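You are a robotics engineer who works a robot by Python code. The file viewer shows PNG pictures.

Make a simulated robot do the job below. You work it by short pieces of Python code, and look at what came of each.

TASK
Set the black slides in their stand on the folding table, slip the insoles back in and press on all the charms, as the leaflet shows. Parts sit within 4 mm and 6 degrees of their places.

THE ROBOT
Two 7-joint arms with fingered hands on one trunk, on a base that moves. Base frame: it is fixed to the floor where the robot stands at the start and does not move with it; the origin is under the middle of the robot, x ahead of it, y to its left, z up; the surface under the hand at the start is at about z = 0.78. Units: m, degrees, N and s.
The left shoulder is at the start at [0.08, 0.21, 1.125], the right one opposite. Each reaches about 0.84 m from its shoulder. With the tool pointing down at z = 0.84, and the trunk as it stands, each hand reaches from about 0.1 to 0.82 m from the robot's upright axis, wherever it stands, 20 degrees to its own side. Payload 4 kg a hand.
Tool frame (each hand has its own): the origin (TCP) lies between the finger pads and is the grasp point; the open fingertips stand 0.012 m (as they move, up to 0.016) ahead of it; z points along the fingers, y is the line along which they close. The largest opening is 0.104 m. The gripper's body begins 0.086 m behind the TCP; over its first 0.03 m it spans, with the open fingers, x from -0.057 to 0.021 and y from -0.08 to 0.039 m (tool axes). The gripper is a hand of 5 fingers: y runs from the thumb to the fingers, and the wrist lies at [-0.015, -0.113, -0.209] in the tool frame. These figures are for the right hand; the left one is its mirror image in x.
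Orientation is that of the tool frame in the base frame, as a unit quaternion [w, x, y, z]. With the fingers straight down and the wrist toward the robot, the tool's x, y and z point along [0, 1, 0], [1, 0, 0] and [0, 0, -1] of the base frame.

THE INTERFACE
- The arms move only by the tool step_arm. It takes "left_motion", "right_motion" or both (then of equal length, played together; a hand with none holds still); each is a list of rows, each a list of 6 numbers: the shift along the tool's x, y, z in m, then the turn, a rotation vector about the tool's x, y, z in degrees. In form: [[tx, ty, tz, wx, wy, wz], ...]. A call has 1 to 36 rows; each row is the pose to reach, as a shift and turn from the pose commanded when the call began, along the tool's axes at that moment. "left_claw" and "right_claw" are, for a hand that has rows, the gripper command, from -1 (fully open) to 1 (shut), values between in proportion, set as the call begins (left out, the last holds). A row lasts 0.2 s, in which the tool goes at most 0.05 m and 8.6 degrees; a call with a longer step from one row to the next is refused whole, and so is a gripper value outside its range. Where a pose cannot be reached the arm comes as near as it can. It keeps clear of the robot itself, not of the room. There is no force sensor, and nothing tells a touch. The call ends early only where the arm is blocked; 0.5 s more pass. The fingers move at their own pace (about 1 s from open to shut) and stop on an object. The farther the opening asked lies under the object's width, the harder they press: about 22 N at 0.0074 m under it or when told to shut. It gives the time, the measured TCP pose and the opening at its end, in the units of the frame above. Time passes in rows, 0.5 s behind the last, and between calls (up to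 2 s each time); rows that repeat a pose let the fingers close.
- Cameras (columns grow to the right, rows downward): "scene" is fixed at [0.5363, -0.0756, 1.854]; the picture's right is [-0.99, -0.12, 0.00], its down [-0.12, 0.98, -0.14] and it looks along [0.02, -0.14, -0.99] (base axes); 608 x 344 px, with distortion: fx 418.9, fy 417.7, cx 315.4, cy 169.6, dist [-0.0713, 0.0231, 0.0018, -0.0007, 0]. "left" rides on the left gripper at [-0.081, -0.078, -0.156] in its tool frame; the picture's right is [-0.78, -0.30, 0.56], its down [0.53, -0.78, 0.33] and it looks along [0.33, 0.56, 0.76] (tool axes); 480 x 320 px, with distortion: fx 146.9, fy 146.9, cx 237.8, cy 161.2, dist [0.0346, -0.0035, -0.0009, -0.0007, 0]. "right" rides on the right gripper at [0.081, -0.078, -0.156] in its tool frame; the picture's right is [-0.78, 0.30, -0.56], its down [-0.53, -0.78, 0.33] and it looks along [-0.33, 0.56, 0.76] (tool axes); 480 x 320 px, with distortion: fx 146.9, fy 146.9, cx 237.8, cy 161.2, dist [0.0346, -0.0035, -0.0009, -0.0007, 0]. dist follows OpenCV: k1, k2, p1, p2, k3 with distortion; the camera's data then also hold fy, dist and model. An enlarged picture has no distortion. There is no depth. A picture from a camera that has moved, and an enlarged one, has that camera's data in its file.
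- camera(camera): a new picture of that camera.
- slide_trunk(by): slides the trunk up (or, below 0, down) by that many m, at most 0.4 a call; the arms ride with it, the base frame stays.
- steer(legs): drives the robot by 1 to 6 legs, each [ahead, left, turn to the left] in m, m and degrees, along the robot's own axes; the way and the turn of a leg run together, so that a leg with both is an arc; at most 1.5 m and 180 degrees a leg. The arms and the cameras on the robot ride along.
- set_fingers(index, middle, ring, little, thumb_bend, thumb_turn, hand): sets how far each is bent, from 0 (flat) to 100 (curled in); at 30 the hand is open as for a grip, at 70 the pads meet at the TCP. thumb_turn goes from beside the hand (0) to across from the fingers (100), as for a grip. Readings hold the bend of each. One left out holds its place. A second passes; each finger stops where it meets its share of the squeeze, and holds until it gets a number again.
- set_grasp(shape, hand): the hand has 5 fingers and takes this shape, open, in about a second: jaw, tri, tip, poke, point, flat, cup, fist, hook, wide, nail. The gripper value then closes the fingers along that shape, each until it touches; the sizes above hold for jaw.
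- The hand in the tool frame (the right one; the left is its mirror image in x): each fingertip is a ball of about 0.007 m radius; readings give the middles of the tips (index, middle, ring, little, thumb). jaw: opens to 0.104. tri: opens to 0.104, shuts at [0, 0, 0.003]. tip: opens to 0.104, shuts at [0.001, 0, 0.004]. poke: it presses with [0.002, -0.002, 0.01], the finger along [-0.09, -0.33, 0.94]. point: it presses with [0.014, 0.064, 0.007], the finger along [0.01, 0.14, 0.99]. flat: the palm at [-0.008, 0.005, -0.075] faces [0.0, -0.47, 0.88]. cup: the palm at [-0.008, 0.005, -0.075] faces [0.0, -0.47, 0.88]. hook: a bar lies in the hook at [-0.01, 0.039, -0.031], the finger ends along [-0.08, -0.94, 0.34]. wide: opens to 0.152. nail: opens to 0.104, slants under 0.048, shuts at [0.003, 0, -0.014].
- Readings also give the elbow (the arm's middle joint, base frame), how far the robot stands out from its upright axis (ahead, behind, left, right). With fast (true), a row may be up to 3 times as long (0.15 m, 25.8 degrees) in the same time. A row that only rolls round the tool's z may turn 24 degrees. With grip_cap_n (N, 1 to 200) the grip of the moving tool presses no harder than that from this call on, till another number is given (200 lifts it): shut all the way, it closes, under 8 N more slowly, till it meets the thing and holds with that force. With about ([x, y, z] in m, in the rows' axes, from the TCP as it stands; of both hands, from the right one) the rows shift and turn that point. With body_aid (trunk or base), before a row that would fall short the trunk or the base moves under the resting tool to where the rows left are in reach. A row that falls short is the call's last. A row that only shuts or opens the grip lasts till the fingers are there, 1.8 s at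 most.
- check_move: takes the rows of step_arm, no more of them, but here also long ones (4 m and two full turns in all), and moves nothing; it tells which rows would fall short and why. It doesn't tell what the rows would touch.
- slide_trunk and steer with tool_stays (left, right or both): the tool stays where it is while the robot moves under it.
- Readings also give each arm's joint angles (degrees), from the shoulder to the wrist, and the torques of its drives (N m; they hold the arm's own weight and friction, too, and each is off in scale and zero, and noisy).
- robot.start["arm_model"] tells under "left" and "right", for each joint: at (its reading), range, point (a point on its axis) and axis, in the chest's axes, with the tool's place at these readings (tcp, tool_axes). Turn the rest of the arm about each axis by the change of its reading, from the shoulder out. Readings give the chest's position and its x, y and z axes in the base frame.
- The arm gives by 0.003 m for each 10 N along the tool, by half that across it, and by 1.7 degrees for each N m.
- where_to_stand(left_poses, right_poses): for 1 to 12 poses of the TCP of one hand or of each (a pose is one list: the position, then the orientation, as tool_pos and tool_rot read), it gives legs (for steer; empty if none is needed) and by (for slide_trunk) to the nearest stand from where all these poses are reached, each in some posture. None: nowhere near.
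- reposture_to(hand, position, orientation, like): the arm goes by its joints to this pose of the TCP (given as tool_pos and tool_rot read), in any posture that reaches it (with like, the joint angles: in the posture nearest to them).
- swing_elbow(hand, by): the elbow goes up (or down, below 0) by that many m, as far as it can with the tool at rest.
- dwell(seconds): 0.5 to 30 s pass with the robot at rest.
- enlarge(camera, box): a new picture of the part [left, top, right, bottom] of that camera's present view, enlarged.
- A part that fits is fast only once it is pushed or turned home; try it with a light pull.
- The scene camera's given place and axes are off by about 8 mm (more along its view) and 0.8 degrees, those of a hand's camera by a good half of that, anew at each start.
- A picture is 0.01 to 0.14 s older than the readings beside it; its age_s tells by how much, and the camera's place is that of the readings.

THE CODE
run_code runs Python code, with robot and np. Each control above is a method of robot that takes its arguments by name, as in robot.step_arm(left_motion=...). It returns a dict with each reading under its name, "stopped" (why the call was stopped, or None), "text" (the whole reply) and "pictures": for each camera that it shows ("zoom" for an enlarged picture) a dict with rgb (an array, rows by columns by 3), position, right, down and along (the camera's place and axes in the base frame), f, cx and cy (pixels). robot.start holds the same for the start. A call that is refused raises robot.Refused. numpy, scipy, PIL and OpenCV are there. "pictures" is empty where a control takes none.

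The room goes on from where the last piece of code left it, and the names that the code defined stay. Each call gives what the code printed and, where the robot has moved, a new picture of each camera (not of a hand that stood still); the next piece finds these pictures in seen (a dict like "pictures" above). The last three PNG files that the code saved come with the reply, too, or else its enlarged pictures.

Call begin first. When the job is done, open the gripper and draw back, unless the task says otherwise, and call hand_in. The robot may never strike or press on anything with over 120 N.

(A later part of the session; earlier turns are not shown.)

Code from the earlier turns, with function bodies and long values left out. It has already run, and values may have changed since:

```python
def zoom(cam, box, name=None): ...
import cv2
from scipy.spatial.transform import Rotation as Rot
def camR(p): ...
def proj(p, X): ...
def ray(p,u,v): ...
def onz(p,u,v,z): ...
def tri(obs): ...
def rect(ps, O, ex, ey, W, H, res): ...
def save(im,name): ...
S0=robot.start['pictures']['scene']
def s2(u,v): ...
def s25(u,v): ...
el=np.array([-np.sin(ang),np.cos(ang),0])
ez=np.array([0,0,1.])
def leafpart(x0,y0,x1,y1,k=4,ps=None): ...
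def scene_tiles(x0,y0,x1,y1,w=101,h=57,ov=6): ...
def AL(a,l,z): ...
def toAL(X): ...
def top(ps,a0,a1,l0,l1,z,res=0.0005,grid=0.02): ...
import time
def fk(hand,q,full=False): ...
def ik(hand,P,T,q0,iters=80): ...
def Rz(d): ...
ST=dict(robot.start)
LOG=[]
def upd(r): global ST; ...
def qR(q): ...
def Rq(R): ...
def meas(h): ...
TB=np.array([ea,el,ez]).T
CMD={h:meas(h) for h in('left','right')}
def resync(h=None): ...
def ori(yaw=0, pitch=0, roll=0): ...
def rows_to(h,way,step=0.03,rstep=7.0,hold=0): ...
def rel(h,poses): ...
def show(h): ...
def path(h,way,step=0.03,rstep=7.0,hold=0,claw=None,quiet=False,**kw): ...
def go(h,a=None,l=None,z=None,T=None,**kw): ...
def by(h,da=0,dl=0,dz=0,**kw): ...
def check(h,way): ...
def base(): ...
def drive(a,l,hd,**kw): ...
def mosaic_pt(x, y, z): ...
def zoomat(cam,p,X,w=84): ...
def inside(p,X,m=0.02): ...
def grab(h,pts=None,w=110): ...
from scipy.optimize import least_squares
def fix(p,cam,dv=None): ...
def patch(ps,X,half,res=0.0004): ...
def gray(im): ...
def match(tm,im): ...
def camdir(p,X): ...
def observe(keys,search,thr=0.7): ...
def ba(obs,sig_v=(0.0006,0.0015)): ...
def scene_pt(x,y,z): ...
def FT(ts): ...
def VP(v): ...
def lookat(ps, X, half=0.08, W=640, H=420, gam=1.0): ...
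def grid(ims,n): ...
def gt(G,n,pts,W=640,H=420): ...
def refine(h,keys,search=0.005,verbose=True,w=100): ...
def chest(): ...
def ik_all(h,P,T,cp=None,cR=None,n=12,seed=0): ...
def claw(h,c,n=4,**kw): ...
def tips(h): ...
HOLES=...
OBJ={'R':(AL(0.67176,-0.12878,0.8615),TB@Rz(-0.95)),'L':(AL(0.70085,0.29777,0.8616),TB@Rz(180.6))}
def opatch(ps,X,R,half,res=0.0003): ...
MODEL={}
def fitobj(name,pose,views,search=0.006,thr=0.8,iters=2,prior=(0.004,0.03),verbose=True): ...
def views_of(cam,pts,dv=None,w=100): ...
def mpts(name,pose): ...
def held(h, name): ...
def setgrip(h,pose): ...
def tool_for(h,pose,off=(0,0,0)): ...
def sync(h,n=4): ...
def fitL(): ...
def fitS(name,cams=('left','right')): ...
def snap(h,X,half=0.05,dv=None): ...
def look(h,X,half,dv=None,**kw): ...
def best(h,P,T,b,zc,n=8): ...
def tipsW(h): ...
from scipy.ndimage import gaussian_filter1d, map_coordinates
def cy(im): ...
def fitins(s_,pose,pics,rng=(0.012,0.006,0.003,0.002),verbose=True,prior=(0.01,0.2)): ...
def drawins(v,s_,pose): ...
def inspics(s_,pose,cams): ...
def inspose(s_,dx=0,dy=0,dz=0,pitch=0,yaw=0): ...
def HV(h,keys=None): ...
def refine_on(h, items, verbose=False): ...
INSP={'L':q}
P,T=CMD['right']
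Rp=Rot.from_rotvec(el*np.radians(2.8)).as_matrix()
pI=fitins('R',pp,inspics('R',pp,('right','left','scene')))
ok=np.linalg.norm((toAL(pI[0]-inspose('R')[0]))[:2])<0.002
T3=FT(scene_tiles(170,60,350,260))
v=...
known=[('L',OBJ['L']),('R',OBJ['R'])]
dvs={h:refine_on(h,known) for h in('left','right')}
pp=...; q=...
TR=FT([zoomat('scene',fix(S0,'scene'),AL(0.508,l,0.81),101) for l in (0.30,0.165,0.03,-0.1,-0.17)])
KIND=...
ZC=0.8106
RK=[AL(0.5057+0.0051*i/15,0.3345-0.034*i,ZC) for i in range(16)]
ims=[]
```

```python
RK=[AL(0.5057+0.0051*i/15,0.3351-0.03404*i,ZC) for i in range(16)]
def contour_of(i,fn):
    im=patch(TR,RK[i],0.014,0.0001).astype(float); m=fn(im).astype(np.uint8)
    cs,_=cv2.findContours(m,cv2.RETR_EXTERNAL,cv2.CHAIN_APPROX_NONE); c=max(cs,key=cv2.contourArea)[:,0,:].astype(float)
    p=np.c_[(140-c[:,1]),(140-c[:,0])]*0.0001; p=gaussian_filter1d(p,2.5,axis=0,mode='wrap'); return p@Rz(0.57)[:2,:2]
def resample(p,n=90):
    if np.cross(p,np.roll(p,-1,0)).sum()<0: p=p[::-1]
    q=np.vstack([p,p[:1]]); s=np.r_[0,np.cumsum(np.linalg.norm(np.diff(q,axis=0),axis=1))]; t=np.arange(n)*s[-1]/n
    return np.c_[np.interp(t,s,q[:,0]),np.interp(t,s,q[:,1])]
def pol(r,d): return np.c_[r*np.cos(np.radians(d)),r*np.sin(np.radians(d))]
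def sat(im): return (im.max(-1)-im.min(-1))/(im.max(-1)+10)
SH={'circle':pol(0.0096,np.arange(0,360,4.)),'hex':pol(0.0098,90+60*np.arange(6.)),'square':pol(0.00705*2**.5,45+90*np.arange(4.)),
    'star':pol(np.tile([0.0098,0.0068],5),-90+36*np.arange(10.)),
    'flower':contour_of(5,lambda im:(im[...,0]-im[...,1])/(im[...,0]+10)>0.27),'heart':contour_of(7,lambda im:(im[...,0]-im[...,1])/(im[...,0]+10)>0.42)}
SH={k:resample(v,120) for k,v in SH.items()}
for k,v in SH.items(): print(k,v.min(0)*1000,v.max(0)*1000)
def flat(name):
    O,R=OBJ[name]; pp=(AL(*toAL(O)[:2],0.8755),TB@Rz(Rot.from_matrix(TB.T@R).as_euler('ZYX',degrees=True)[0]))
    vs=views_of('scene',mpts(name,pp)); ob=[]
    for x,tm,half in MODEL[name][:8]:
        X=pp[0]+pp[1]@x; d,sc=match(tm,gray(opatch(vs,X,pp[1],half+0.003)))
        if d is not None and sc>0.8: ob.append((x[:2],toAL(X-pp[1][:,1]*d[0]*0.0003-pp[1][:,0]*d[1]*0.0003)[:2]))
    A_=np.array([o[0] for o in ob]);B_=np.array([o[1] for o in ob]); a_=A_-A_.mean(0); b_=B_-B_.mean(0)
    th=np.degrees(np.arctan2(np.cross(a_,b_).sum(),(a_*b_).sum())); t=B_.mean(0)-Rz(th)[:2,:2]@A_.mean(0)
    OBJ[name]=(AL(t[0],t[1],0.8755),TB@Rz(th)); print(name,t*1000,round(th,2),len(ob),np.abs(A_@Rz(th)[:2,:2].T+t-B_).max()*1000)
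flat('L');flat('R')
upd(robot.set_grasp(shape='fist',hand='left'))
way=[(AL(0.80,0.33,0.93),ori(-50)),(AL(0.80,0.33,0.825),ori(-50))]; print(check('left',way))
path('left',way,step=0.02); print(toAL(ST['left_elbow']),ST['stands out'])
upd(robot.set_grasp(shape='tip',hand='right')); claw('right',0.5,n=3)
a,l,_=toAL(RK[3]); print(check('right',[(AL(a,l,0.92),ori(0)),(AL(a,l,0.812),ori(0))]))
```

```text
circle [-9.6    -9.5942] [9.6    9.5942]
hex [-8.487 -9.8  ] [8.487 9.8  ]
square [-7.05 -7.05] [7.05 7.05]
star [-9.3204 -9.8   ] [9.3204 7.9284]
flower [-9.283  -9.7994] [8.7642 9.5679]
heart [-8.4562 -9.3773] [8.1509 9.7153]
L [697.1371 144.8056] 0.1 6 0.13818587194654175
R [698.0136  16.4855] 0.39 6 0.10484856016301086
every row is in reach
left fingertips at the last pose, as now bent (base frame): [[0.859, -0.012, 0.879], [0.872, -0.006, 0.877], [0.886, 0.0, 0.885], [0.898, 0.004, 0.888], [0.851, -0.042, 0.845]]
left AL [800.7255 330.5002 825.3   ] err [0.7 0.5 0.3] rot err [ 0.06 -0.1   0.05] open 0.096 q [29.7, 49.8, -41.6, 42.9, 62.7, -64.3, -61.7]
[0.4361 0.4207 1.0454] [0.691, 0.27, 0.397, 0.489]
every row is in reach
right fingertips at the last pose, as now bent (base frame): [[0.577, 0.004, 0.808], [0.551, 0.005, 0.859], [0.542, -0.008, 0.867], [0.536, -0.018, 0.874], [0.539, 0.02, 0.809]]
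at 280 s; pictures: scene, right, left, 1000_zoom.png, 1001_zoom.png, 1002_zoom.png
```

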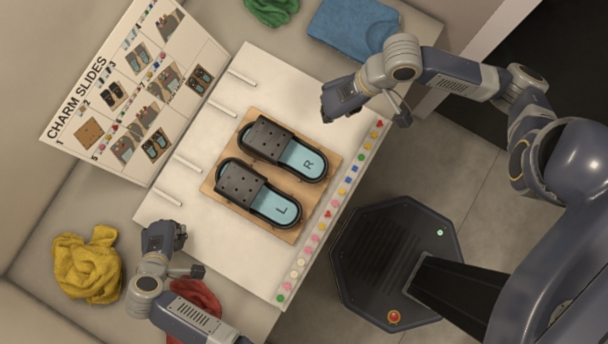

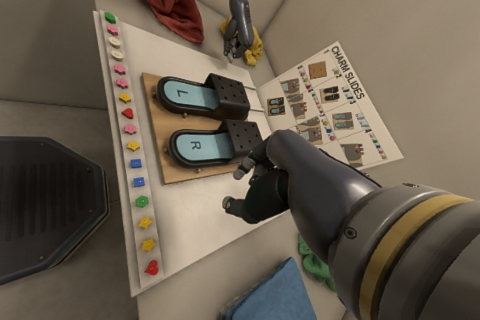

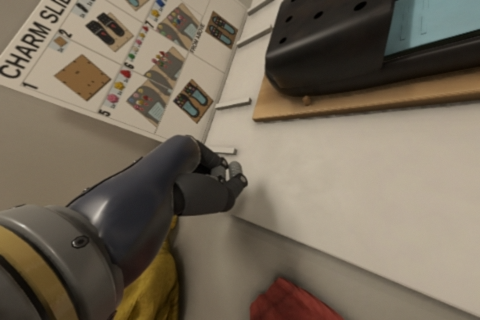

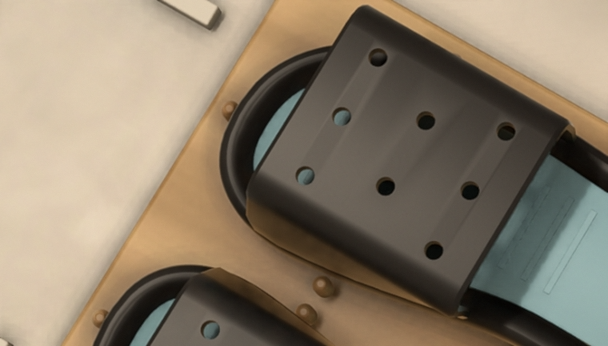

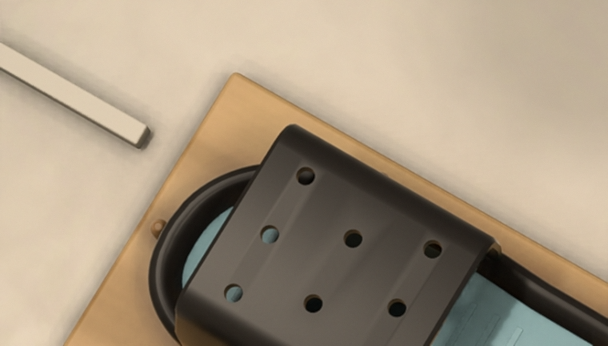

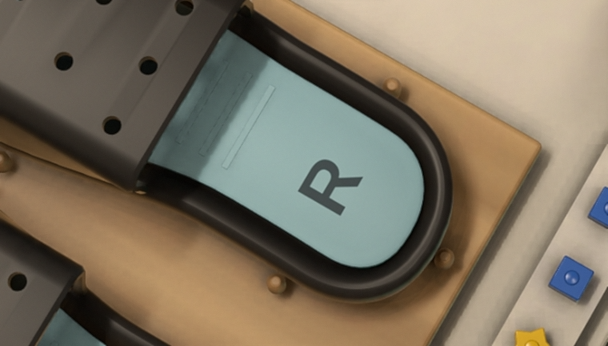

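```python
def campose_left(a,l,z,T): return AL(a,l,z)-T@np.array([-0.081,-0.078,-0.156]),T
w=campose_left(0.715,0.375,0.965,ori(-72,-25)); print(toAL(w[0])); txt=check('left',[w]); print(txt)
if txt.startswith('every'): path('left',[(CMD['left'][0]+ez*0.035,CMD['left'][1]),w]); print(toAL(ST['left_elbow']),ST['stands out'])
LOG.clear()
a,l,_=toAL(RK[3])
go('right',a,l,0.93,ori(0)); go('right',z=0.87); go('right',z=0.835,step=0.02); sync('right',3); print(toAL(ST['right_elbow']))
go('right',a,l,0.826,ori(0.57),step=0.01,hold=1); print(tips('right'))
def draw(v,kind,pose,col=(0,255,255),h=0.008):
    im=np.ascontiguousarray(v['rgb']); O,R=pose; x=np.c_[SH[kind],np.zeros(len(SH[kind]))]
    for u,w in proj(v,O+x[::3]@R.T): cv2.circle(im,(int(round(u)),int(round(w))),1,col,-1)
    return v
RP=[(X,TB@Rz(0.57)) for X in RK]
v=look('right',RK[3]+ez*0.005,0.05)
for i in (2,3,4): draw(v,KIND[i],RP[i])
save(v['rgb'],'a.png')
```

```text
[0.8343 0.2701 0.8566]
left hand would fall short: row 1 (row 1: joint 4 at its end (1 is at the shoulder); short by 0.01 m and 4.0 degrees; the last pose is in reach with the trunk moved by -0.05 m; with body_aid the robot looks for a place from which the rows are in reach)
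left fingertips at the last pose, as now bent (base frame): [[0.869, -0.056, 0.908], [0.885, -0.056, 0.906], [0.901, -0.053, 0.91], [0.913, -0.052, 0.913], [0.852, -0.092, 0.882]]
right AL [506.6115 235.0019 928.7   ] err [-0.1  2.  -1.3] rot err [-0.06 -0.1   0.09] open 0.0232 q [-24.9, 41.0, -62.5, 94.1, -1.4, -110.1, 81.7]
right AL [506.9665 232.4301 871.4   ] err [ 0.2 -0.5  1.4] rot err [-0.06 -0.1   0.09] open 0.0232 q [-22.0, 35.2, -67.0, 89.2, -5.1, -101.3, 84.3]
right AL [507.3014 231.1582 835.3   ] err [ 0.6 -1.8  0.3] rot err [-0.06 -0.1  -0.07] open 0.0232 q [-21.4, 32.1, -68.3, 84.9, -7.6, -95.7, 86.0]
sync right [ 0.2398 -0.1166  0.1333] [-0.0958 -0.0628  0.0328]
[ 0.4016 -0.0805  0.9913]
right AL [506.8628 232.167  825.8   ] err [ 0.1 -0.8 -0.2] rot err [-0.25  0.03  0.09] open 0.0232 q [-21.1, 31.3, -68.8, 83.8, -8.1, -94.0, 86.0]
[[ 0.0001  0.0202  0.0041]
 [-0.0095 -0.0035 -0.0467]
 [-0.0251 -0.0074 -0.0544]
 [-0.0355 -0.0082 -0.0618]
 [ 0.0001 -0.0211  0.0028]]
at 286 s; pictures: scene, right, a.png
```

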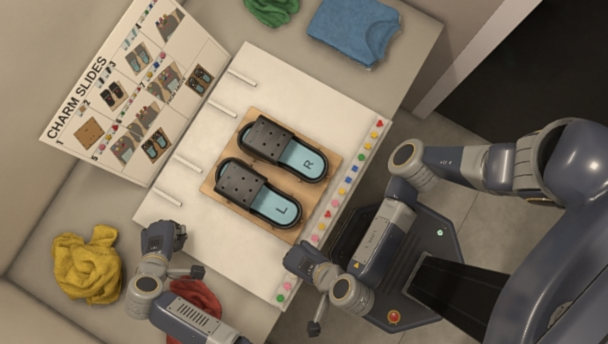

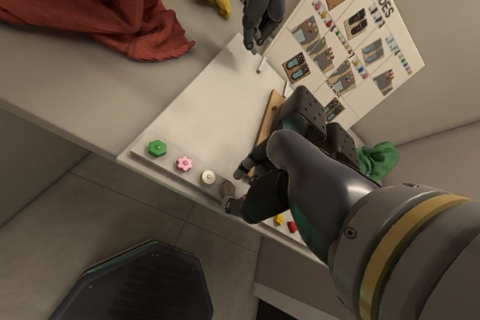

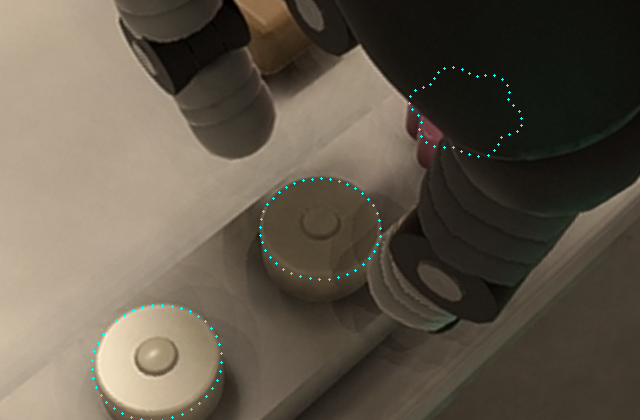

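```python
w=campose_left(0.685,0.365,0.97,ori(-66,-20)); print(toAL(w[0])); txt=check('left',[w]); print(txt[:60])
if txt.startswith('every'): path('left',[(CMD['left'][0]+ez*0.03,CMD['left'][1]),w]); print(toAL(ST['left_elbow']),ST['stands out'])
by('right',da=0.0004,dl=0.0005,dz=-0.008,step=0.004)
go('right',z=0.8126,step=0.003,hold=1)
v1=draw(look('right',RK[3]+ez*0.002,0.04,gam=0.6),'circle',RP[3])
claw('right',1,n=5,grip_cap_n=7); print(ST['right_opening'],tipsW('right')[[0,4]])
v2=draw(look('right',RK[3]+ez*0.002,0.04,gam=0.6),'circle',RP[3])
setgrip('right',RP[3])
by('right',dz=0.012,step=0.004); by('right',dz=0.02,step=0.008); print(ST['right_opening'],tips('right')[[0,4]])
pp=held('right','c')
v3=draw(look('right',pp[0],0.04,gam=0.6),'circle',pp); v4=draw(look('left',pp[0],0.04,gam=0.6),'circle',pp)
save(grid([v1,v2,v3,v4],2),'a.png')
```

```text
[0.8105 0.2822 0.8501]
every row is in reach
left fingertips at the last pose, as n
left AL [811.1892 283.3631 849.6   ] err [ 0.7  1.1 -0.5] rot err [ 0.27 -0.14  0.12] open 0.096 q [24.5, 52.4, -30.4, 28.9, 82.9, -71.7, -92.8]
[0.4534 0.4041 1.0549] [0.692, 0.27, 0.417, 0.292]
right AL [507.4808 234.5075 817.9   ] err [ 0.4  1.  -0.1] rot err [-0.22 -0.13 -0.07] open 0.0232 q [-20.9, 31.7, -70.1, 82.6, -7.6, -92.9, 87.2]
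right AL [507.2655 232.9963 812.8   ] err [ 0.1 -0.5  0.2] rot err [-0.16 -0.03 -0.07] open 0.0232 q [-21.0, 31.4, -70.1, 81.7, -7.8, -92.1, 87.5]
0.011 [[521.6    234.5778 808.4044]
 [492.2136 232.7291 810.9923]]
right AL [507.9672 234.3919 824.4   ] err [ 0.8  0.9 -0.2] rot err [-0.16 -0.03  0.09] open 0.0123 q [-21.1, 32.0, -69.4, 83.3, -7.4, -93.9, 86.6]
right AL [508.0749 233.8935 845.2   ] err [1.  0.4 0.6] rot err [-0.16 -0.03  0.09] open 0.0122 q [-21.5, 33.2, -68.2, 86.1, -6.5, -97.0, 85.2]
0.0122 [[ 0.0013  0.0142  0.0049]
 [-0.0003 -0.0152  0.0023]]
at 293 s; pictures: scene, right, left, a.png
```

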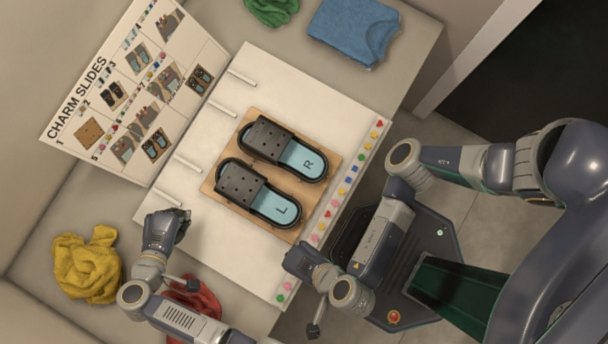

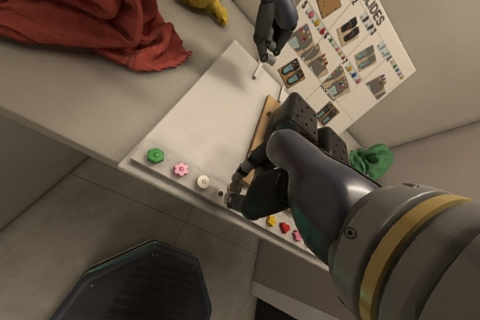

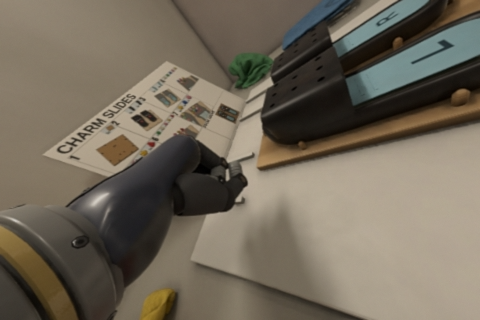

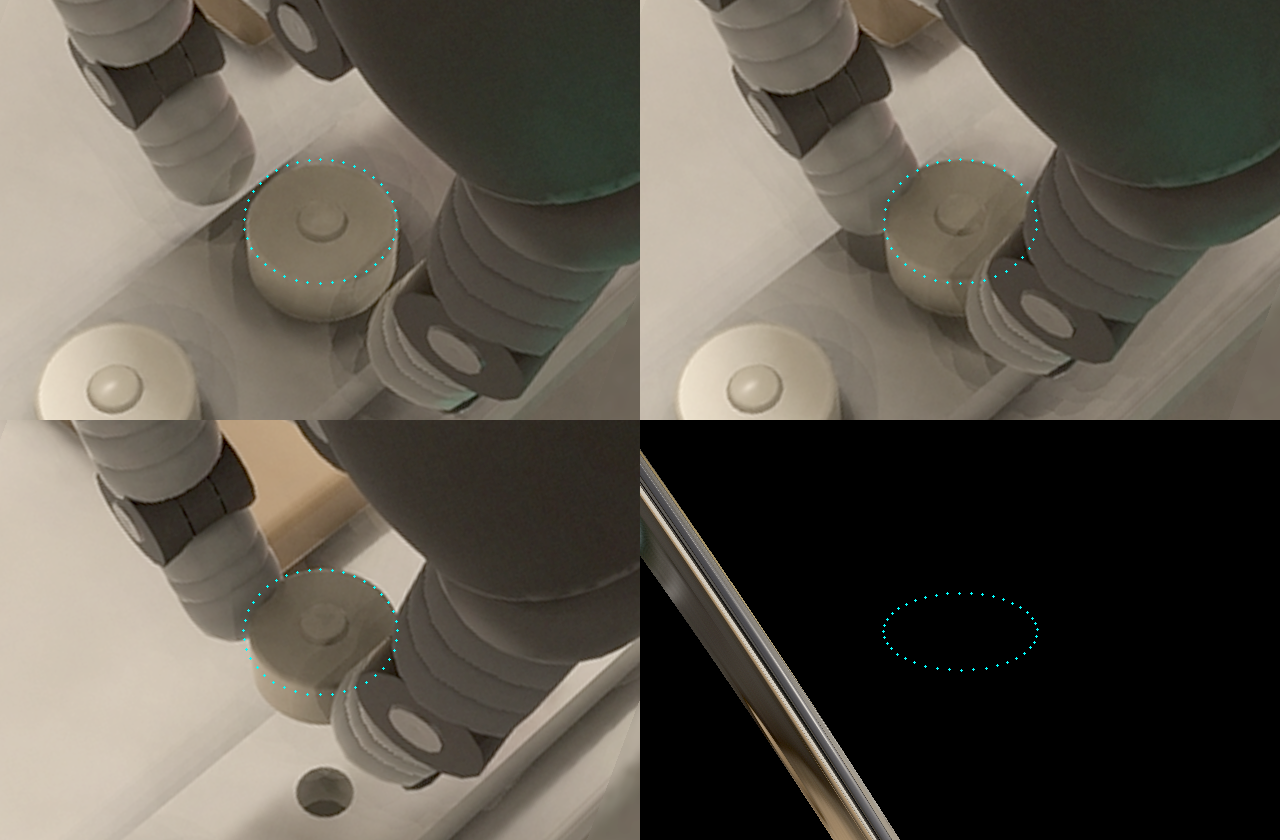

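```python
def holepose(s_,i,dz=0,yaw=0):
    O,R=OBJ[s_]; return O+R@HOLES[i]+ez*(0.0084+dz),R@Rz(yaw)
go('right',z=0.91,quiet=True)
path('right',[tool_for('right',holepose('L',3,0.025))],quiet=True)
path('right',[tool_for('right',holepose('L',3,0.013))],step=0.006,hold=1); print(toAL(ST['right_elbow']))
known=[('L',OBJ['L']),('R',OBJ['R'])]; dvs={h:refine_on(h,known,True) for h in('left','right')}
pp=held('right','c')
vs=[look(h,pp[0]-ez*0.008,0.03,dvs[h],gam=0.6) for h in('right','left')]+[look('scene',pp[0],0.05,gam=0.6),look('left',pp[0],0.09,dvs['left'],gam=0.6)]
for v in vs[:3]: draw(v,'circle',pp)
save(grid(vs,2),'a.png')
```

```text
right AL [728.026  162.1482 900.2   ] err [0.5 1.2 1.3] rot err [-0.25  0.03 -0.11] open 0.0117 q [-5.9, 48.8, -56.4, 70.8, 7.9, -80.5, 58.7]
[ 0.4711 -0.1104  1.0435]
left n 10 dv [ 0.3805 -0.376  -0.2068] [-0.0852  0.0038  0.027 ]
right n 5 dv [ 0.2622 -0.4554  0.443 ] [-0.0513 -0.0177  0.0409]
at 297 s; pictures: scene, right, a.png
```

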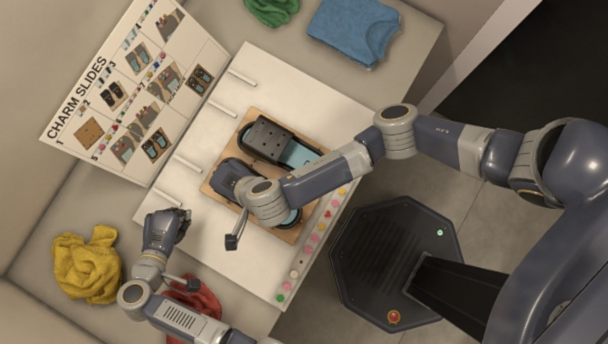

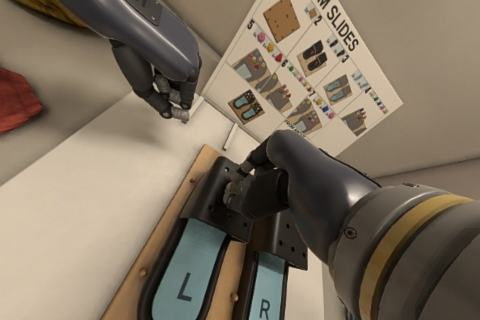

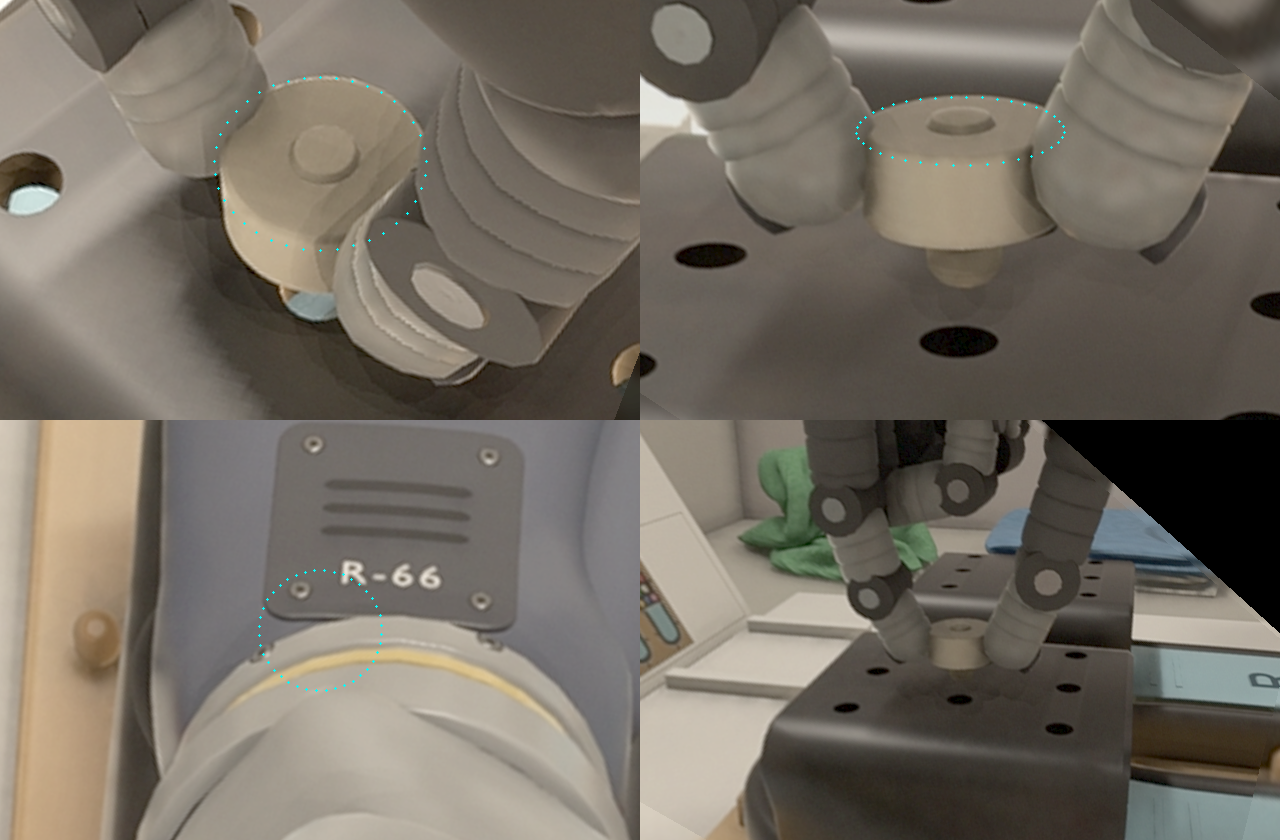

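```python
CH=0.008
def charm_edges(kind,pose,cam,peg=True):
    O,R=pose; p=SH[kind]; t=np.roll(p,-1,0)-np.roll(p,1,0); t/=np.linalg.norm(t,axis=1)[:,None]; n=np.c_[t[:,1],-t[:,0]]
    c=R.T@(cam-O); u=c[:2]/np.linalg.norm(c[:2]); el_=np.arctan2(c[2],np.linalg.norm(c[:2]))
    X=[np.c_[p,np.zeros(len(p))]]; Tn=[np.c_[t,np.zeros(len(p))]]
    from matplotlib.path import Path as MP
    poly=MP(p); vis=(n@u>0.25)
    for s in (0.001,0.003,0.006): vis&=~poly.contains_points(p+u*s)
    X.append(np.c_[p[vis],np.full(vis.sum(),-CH)]); Tn.append(Tn[0][vis])
    d=np.arange(0,360,12.); X.append(np.c_[pol(0.0031,d),np.full(len(d),0.0005)]); Tn.append(np.c_[pol(1,d+90),np.zeros(len(d))])
    w=np.array([-u[1],u[0]])
    for sg in (1,-1):
        k=np.argmax(sg*p@w); zz=np.linspace(-0.0015,-0.007,7); X.append(np.c_[np.tile(p[k],(7,1)),zz]); Tn.append(np.tile([0,0,1.],(7,1)))
    return np.vstack(X),np.vstack(Tn)
def finger_caps(h):
    P,T=meas(h); tp=tips(h); out=[]
    for i in ([0,4] if ST[h+'_shape'] in('tip','nail') else [0,1,4]):
        sg=-1 if i==4 else 1
        out.append((P+T@tp[i],P+T@(tp[i]+np.array([0,sg*0.009,-0.022])),0.0088))
    return out
def occluded(X,cam,caps):
    m=np.zeros(len(X),bool)
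    for A,B,r in caps:
        for s in np.linspace(0,1,6):
            C=A+(B-A)*s; d=cam-X; d/=np.linalg.norm(d,axis=1)[:,None]; t=np.clip(((C-X)*d).sum(1),0,None)
            m|=np.linalg.norm(X+d*t[:,None]-C,axis=1)<r
    return m
def fitcharm(kind,pose,vs,caps=(),prior=(0.002,0.06,0.1),rngs=(0.0016,0.001,0.0006,0.0004),coarse=True):
    O0,R0_=pose; ims=[cv2.GaussianBlur(np.log(v['rgb'].astype(np.float32)+12),(0,0),1.6) for v in vs]
    G=[(cv2.Sobel(i,cv2.CV_32F,1,0)/8,cv2.Sobel(i,cv2.CV_32F,0,1)/8) for i in ims]
    def ps(y): return O0+y[:3],Rot.from_rotvec(y[3:]).as_matrix()@R0_
    def resp(g,q,n2):
        qq=q.astype(np.float32); gx=cv2.remap(g[0],qq[...,0],qq[...,1],cv2.INTER_LINEAR); gy=cv2.remap(g[1],qq[...,0],qq[...,1],cv2.INTER_LINEAR)
        return np.linalg.norm(gx*n2[:,None,0,None]+gy*n2[:,None,1,None],axis=-1)
    def pts(v,pose):
        O,R=pose; x,t=charm_edges(kind,pose,v['position']); X=O+x@R.T; k=~occluded(X,v['position'],caps); x,t,X=x[k],t[k],X[k]
        uv=proj(v,X); t2=proj(v,X+t@R.T*0.0005)-uv; n2=np.c_[t2[:,1],-t2[:,0]]; n2/=np.linalg.norm(n2,axis=1)[:,None]+1e-9
        return x,uv,n2,v['f']/np.linalg.norm(O-v['position'])
    y=np.zeros(6)
    if coarse:
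        best=None; gr=np.arange(-0.0024,0.00241,0.0003); D=np.array([[a,b,c] for a in gr for b in gr for c in gr[2:-2]])
        for dyaw in ((0,) if kind=='circle' else (-12,-8,-4,0,4,8,12)):
            yy=np.r_[0,0,0,0,0,np.radians(dyaw)]; sc=np.zeros(len(D))
            for v,g in zip(vs,G):
                x,uv,n2,pxm=pts(v,ps(yy)); sh=proj(v,O0+D)-proj(v,O0)
                sc+=np.minimum(resp(g,uv[:,None,:]+sh[None],n2),0.035).mean(0)
            sc*=1-0.03*(np.linalg.norm(D,axis=1)/0.002)**2-0.02*(dyaw/10)**2
            k=np.argmax(sc)
            if best is None or sc[k]>best[0]: best=(sc[k],np.r_[D[k],yy[3:]])
        y=best[1]; rngs=rngs[1:]
    for rg in rngs:
        ob=[]
        for v,g in zip(vs,G):
            x,uv,n2,pxm=pts(v,ps(y)); ts=np.linspace(-1,1,41); q=uv[:,None,:]+n2[:,None,:]*(ts*rg*pxm)[None,:,None]
            r=resp(g,q,n2); k=np.argmax(r*(1-0.4*ts**2),1); i=np.arange(len(x)); ok=(k>0)&(k<40)&(r[i,k]>0.006)
            ob.append((v,x[ok],q[i,k][ok],n2[ok]/pxm,np.minimum(r[i,k][ok]/0.03,1)**0.5))
        def f(y):
            O,R=ps(y); return np.concatenate([((proj(v,O+x@R.T)-q)*n).sum(1)*w/0.0002 for v,x,q,n,w in ob]+[y[:3]/prior[0],y[3:5]/prior[1]*2,y[5:]/prior[2]])
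        s=least_squares(f,y,x_scale=0.001,loss='cauchy'); y=s.x
    return ps(y),float(np.median(np.abs(s.fun[:-6]))*0.2)
def drawc(v,kind,pose,caps=(),hole=None):
    im=np.ascontiguousarray(v['rgb']).copy(); O,R=pose; x,_=charm_edges(kind,pose,v['position']); X=O+x@R.T; X=X[~occluded(X,v['position'],caps)]
    for u,w in proj(v,X[::2]): cv2.circle(im,(int(round(u)),int(round(w))),1,(0,255,255),-1)
    u,w=proj(v,O+R@[0,0,-CH-0.006]); cv2.drawMarker(im,(int(round(u)),int(round(w))),(255,255,0),0,9)
    if hole is not None:
        for u,w in proj(v,hole+np.c_[pol(0.0037,np.arange(0,360,30.)),np.zeros(12)]): cv2.circle(im,(int(round(u)),int(round(w))),1,(255,0,0),-1)
    return im
def rep(pose,tgt):
    O,R=pose; e=Rot.from_matrix(tgt[1].T@R).as_euler('ZYX',degrees=True)
    print('top off',np.round(toAL(O-tgt[0])*1000,2),'peg off',np.round(toAL(O+R@[0,0,-0.012]-tgt[0]+ez*0.012)*1000,2)[:2],'yaw,pitch,roll',np.round(e,1))
try:
    import matplotlib; print('mpl ok')
except Exception as ex: print(ex)
```

```text
No module named 'matplotlib'
at 297 s; pictures: none, as the robot has not moved
```

```python
def charm_edges(kind,pose,cam,peg=True):
    O,R=pose; p=SH[kind]; t=np.roll(p,-1,0)-np.roll(p,1,0); t/=np.linalg.norm(t,axis=1)[:,None]; n=np.c_[t[:,1],-t[:,0]]
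    c=R.T@(cam-O); u=c[:2]/np.linalg.norm(c[:2])
    X=[np.c_[p,np.zeros(len(p))]]; Tn=[np.c_[t,np.zeros(len(p))]]
    poly=(p*1000).astype(np.float32); vis=(n@u>0.25)
    for s in (0.001,0.003,0.006): vis&=np.array([cv2.pointPolygonTest(poly,(float(q[0]),float(q[1])),False)<0 for q in (p+u*s)*1000])
    X.append(np.c_[p[vis],np.full(vis.sum(),-CH)]); Tn.append(Tn[0][vis])
    d=np.arange(0,360,12.); X.append(np.c_[pol(0.0031,d),np.full(len(d),0.0005)]); Tn.append(np.c_[pol(1,d+90),np.zeros(len(d))])
    w=np.array([-u[1],u[0]])
    for sg in (1,-1):
        k=np.argmax(sg*p@w); zz=np.linspace(-0.0015,-0.007,7); X.append(np.c_[np.tile(p[k],(7,1)),zz]); Tn.append(np.tile([0,0,1.],(7,1)))
    return np.vstack(X),np.vstack(Tn)
def twoviews(X,dvs,half=0.024):
    return [look(h,X-ez*0.006,half,dvs[h],W=480,H=400) for h in('right','left')]
def gam(im,g=0.6): return (255*(im/255.)**g).astype(np.uint8)
vs=twoviews(pp[0],dvs); caps=finger_caps('right')
t0=time.time(); pc,e=fitcharm('circle',pp,vs,caps); print(e,time.time()-t0); tg=holepose('L',3); rep(pc,tg)
save(grid([gam(drawc(v,'circle',pc,caps,tg[0]-ez*0.0084)) for v in vs],2),'a.png')
```

```text
0.08603833114743004 0.22239112854003906
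top off [ 0.02 -0.41 12.95] peg off [-0.1  -0.55] yaw,pitch,roll [ 9.9  0.7 -0.6]
at 297 s; pictures: a.png
```

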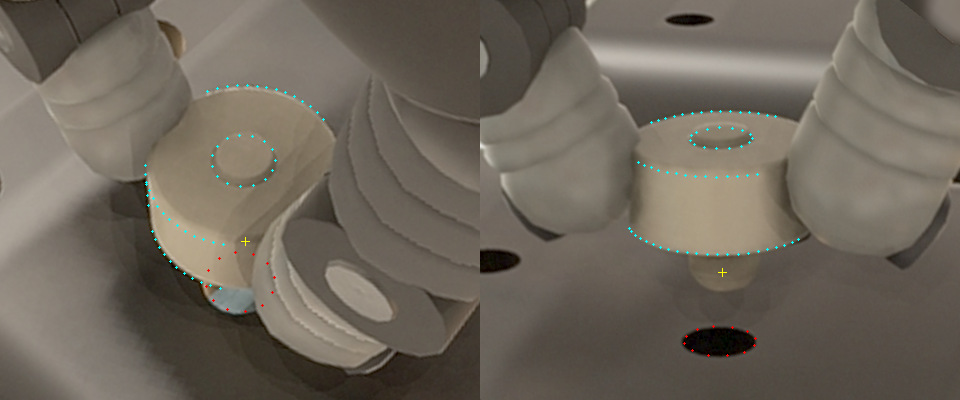

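```python
def measure(kind,pp,tg,items=None,show_=True):
    items=items or [('L',OBJ['L']),('R',OBJ['R'])]
    dvs={h:refine_on(h,items) for h in('left','right')}
    vs=twoviews(pp[0],dvs); caps=finger_caps('right')
    pc,e=fitcharm(kind,pp,vs,caps)
    if kind=='circle':
        yw=Rot.from_matrix(pp[1].T@pc[1]).as_rotvec()[2]; pc=(pc[0],pc[1]@Rz(-np.degrees(yw)))
    rep(pc,tg)
    return pc,np.hstack([gam(drawc(v,kind,pc,caps,tg[0]-ez*0.0084)) for v in vs])
pc=(pc[0],pc[1]@Rz(-9.9)); setgrip('right',pc)
by('right',da=0.0001,dl=0.0005,dz=-0.004,step=0.002,hold=1)
pc,i1=measure('circle',held('right','c'),tg); setgrip('right',pc)
d=toAL(tg[0]-ez*0.012-(pc[0]+pc[1]@[0,0,-0.012]))
by('right',da=d[0],dl=d[1],dz=-0.001,step=0.002,quiet=True)
by('right',dz=-0.0045,step=0.0015,hold=1)
pc,i2=measure('circle',held('right','c'),tg)
save(np.vstack([i1,i2]),'a.png')
```

```text
right AL [727.8705 161.7535 895.5   ] err [0.3 0.3 0.6] rot err [-0.25  0.03 -0.11] open 0.0117 q [-5.9, 48.4, -56.5, 70.4, 7.6, -79.9, 58.8]
top off [ 0.27 -0.35  8.51] peg off [-0.06 -0.6 ] yaw,pitch,roll [-0.   1.6 -1.2]
right AL [727.8027 162.1602 889.1   ] err [ 0.1  0.1 -0.3] rot err [-0.25  0.03 -0.11] open 0.0118 q [-5.8, 48.5, -57.7, 69.5, 8.0, -78.8, 59.8]
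top off [0.47 0.92 3.02] peg off [-0.01  0.32] yaw,pitch,roll [-0.1  2.3 -2.8]
at 300 s; pictures: scene, right, a.png
```

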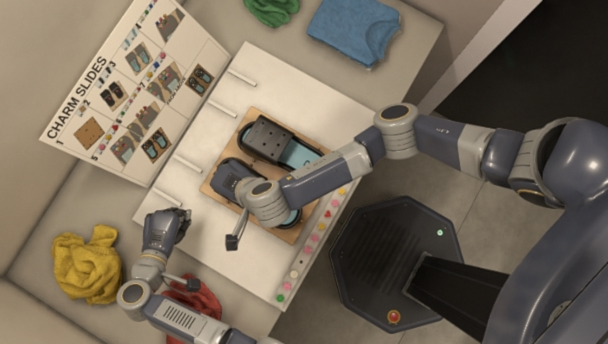

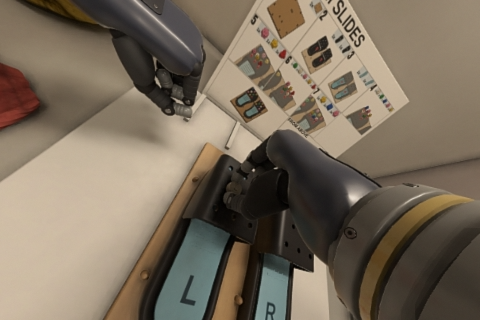

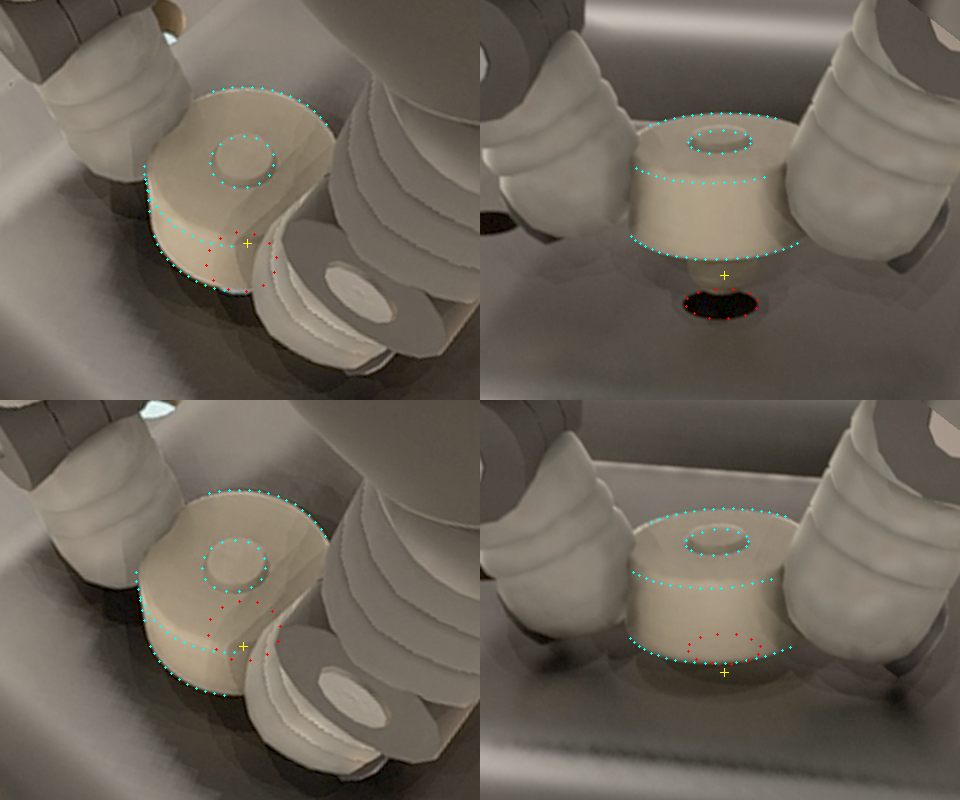

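```python
setgrip('right',pc)
by('right',dl=-0.0004,dz=-0.002,step=0.001,hold=1)
pc,i1=measure('circle',held('right','c'),tg)
claw('right',0.52,n=3); print(ST['right_opening'])
by('right',dz=0.016,step=0.004,hold=1)
pc,i2=measure('circle',(tg[0]+ez*0.001,tg[1]),tg)
save(np.vstack([i1,i2]),'a.png')
```

```text
right AL [728.5523 161.9409 888.3   ] err [0.9 0.3 0.9] rot err [-0.16 -0.03 -0.11] open 0.0105 q [-5.7, 48.3, -57.7, 69.4, 7.8, -78.5, 59.8]
top off [0.47 0.57 2.01] peg off [0.34 0.31] yaw,pitch,roll [-0.   0.6 -1.2]
0.0286
right AL [727.7548 161.267  902.9   ] err [ 0.1 -0.4 -0.5] rot err [-0.25  0.03 -0.11] open 0.027 q [-5.7, 49.4, -56.9, 70.9, 8.5, -80.8, 58.9]
top off [0.22 0.01 0.19] peg off [ 0.22 -0.29] yaw,pitch,roll [ 0.   0.  -1.4]
at 304 s; pictures: scene, right, a.png
```

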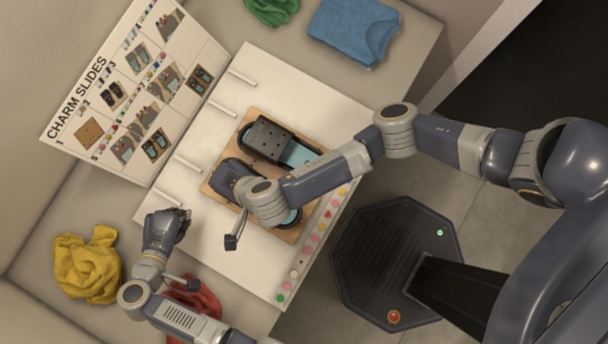

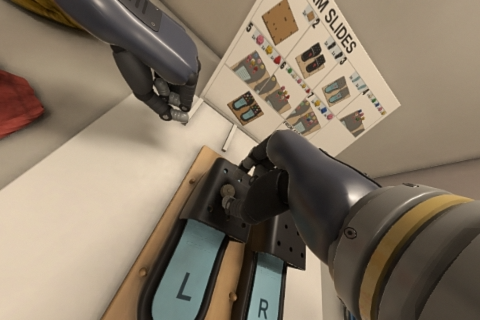

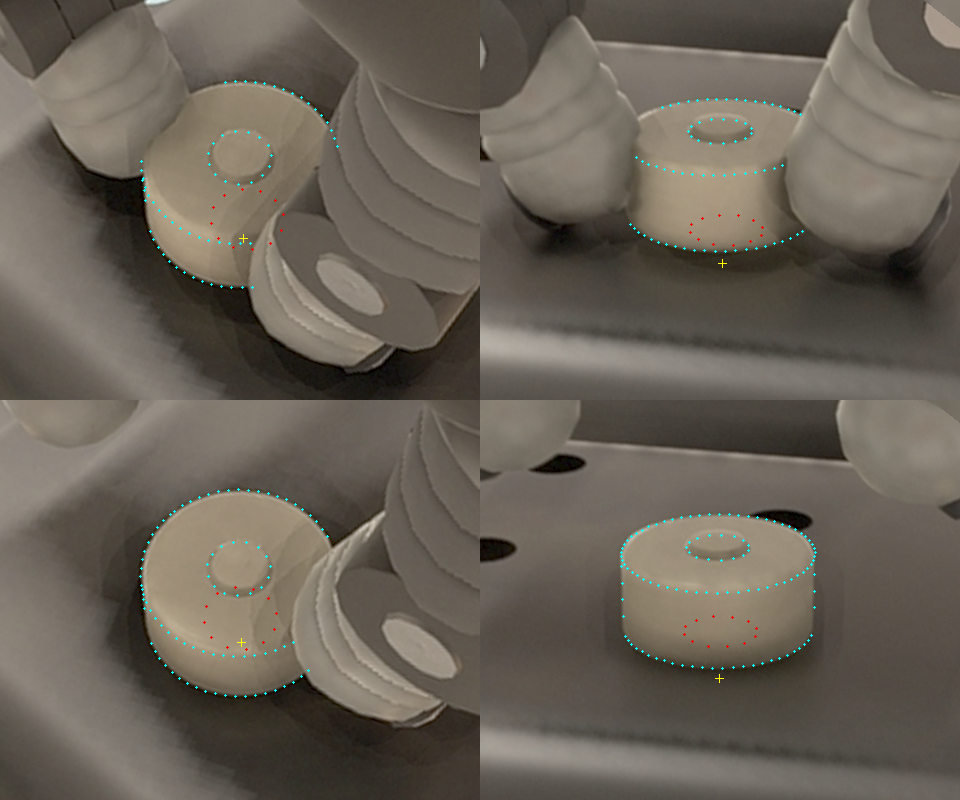

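```python
by('right',dz=0.02,quiet=True)
upd(robot.set_grasp(shape='poke',hand='right')); print(tips('right')[0])
T=ori(0); Ppress=tg[0]-T@np.array([0.0025,-0.003,0.011])
path('right',[(Ppress+ez*0.006,T)],step=0.008,hold=1)
ims=[]
v=look('left',tg[0],0.024,W=480,H=400,gam=0.6); ims.append(v)
for dz in (0.001,-0.002,-0.005,-0.008):
    path('right',[(Ppress+ez*dz,T)],step=0.0015,hold=1); print(tipsW('right')[0])
    if dz in(-0.002,-0.008): ims.append(look('left',tg[0],0.024,W=480,H=400,gam=0.6))
path('right',[(Ppress+ez*0.025,T)],step=0.005,hold=1)
pc,i2=measure('circle',tg,tg)
save(np.vstack([grid(ims[:2],2),np.hstack([ims[2]['rgb'],i2[:,480:]])]),'a.png')
```

```text
[0.0019 0.007  0.0048]
right AL [730.6098 157.7105 902.6   ] err [ 0.5 -0.2  1.7] rot err [-0.13  0.22 -0.01] open 0.0 q [-5.4, 48.9, -56.3, 70.8, 8.2, -80.4, 58.2]
right AL [729.5373 156.917  896.3   ] err [-0.6 -1.   0.4] rot err [-0.13  0.22 -0.01] open 0.0 q [-5.3, 48.4, -56.5, 70.4, 7.8, -79.6, 58.4]
[728.5257 159.6102 893.1978]
right AL [731.3196 157.5829 895.8   ] err [ 1.2 -0.4  2.9] rot err [-0.16 -0.03  0.09] open 0.0 q [-5.5, 48.4, -56.4, 70.0, 7.6, -79.2, 58.4]
[730.3173 160.2728 892.692 ]
right AL [731.3196 157.5829 895.7   ] err [ 1.2 -0.4  5.8] rot err [ 0.07 -0.32  0.09] open 0.0 q [-5.4, 48.2, -56.4, 70.1, 7.5, -78.9, 58.4]
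[730.3327 160.285  892.5976]
right AL [731.2318 159.2895 896.2   ] err [1.1 1.3 9.3] rot err [ 0.19 -0.54  0.24] open 0.0 q [-5.5, 48.1, -56.4, 69.9, 7.3, -78.5, 58.5]
[731.0465 161.7978 893.5067]
right AL [729.4774 158.3085 920.3   ] err [-0.6  0.4  0.4] rot err [-0.1   0.06  0.09] open 0.0 q [-5.2, 50.6, -56.1, 72.4, 9.5, -82.9, 57.8]
top off [0.75 1.63 0.8 ] peg off [1.17 1.63] yaw,pitch,roll [ 0. -2.  0.]
at 314 s; pictures: scene, right, a.png
```

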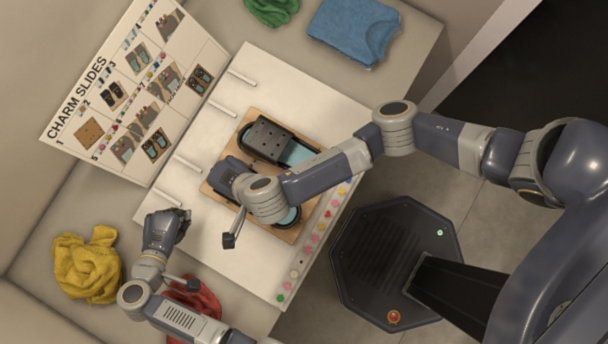

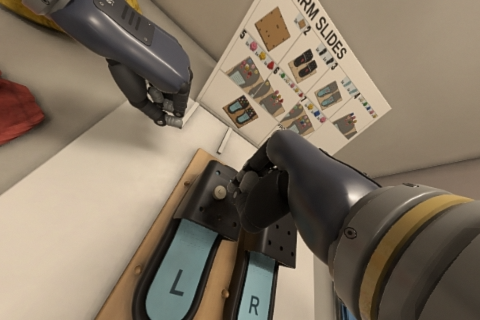

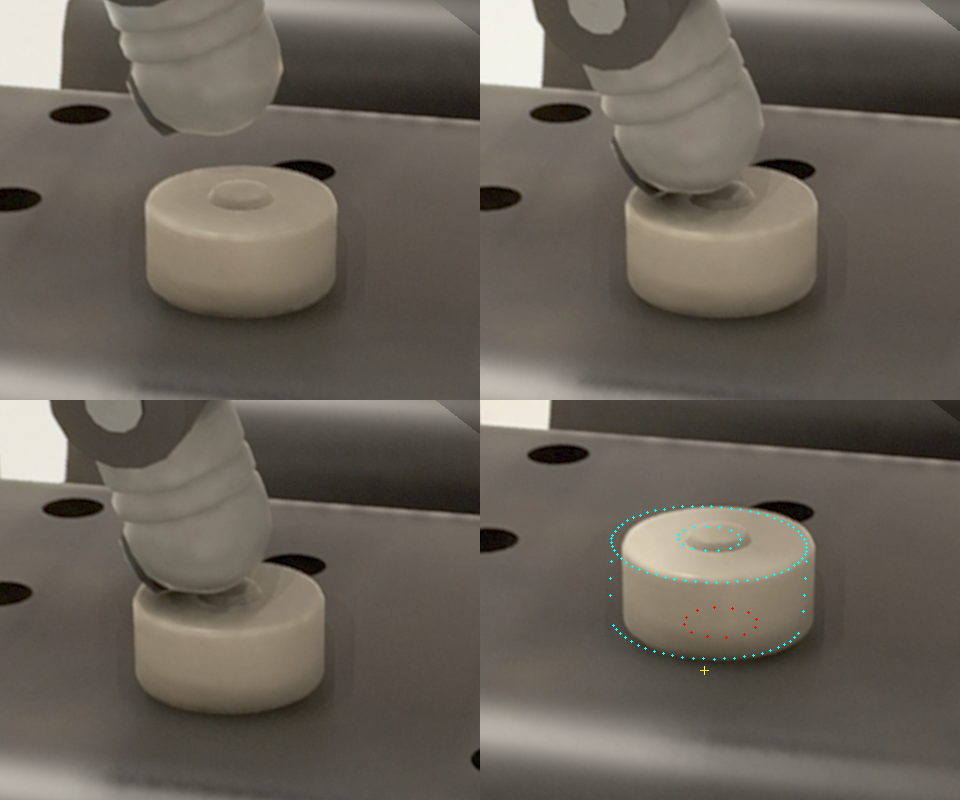

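```python
go('right',0.62,0.0,0.94,ori(0),quiet=True)
upd(robot.set_grasp(shape='tip',hand='right')); claw('right',0.5,n=2)
flat('L'); tg=holepose('L',3)
v0=draw(look('scene',tg[0],0.024,W=480,H=400,gam=0.6),'circle',tg)
Pg=tg[0]+ez*0.003
path('right',[(Pg+ez*0.03,ori(0))],quiet=True); path('right',[(Pg,ori(0))],step=0.005,hold=1)
claw('right',1,n=6,grip_cap_n=3); print(ST['right_opening'])
v1=look('left',tg[0]-ez*0.005,0.035,W=480,H=400,gam=0.6)
by('right',dz=0.004,step=0.001,hold=1)
v2=look('left',tg[0]-ez*0.005,0.035,W=480,H=400,gam=0.6)
by('right',dz=-0.004,step=0.001,hold=1)
claw('right',0.5,n=3); by('right',dz=0.02,step=0.005)
v3=look('left',tg[0]-ez*0.005,0.035,W=480,H=400,gam=0.6)
save(grid([v0,v1,v2,v3],2),'a.png')
```

```text
L [698.4473 145.8833] 0.1 5 0.14648519229987222
right AL [729.5252 161.7097 887.9   ] err [1.1 0.2 1. ] rot err [-0.1   0.06  0.09] open 0.0268 q [-5.7, 48.3, -57.8, 69.4, 7.8, -78.4, 59.8]
0.0084
right AL [729.7325 162.236  890.1   ] err [ 1.3  0.7 -0.8] rot err [-0.25  0.03  0.09] open 0.0085 q [-5.7, 48.5, -57.6, 69.5, 7.9, -78.8, 59.6]
right AL [728.8274 162.0605 889.2   ] err [0.4 0.5 2.3] rot err [-0.19 -0.29  0.09] open 0.0083 q [-5.7, 48.3, -57.7, 69.5, 7.6, -78.5, 59.7]
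right AL [727.8944 162.2001 906.2   ] err [-0.5  0.7 -0.7] rot err [-0.19  0.13  0.24] open 0.0236 q [-5.8, 49.6, -56.6, 71.2, 8.7, -81.3, 58.7]
at 330 s; pictures: scene, right, a.png
```

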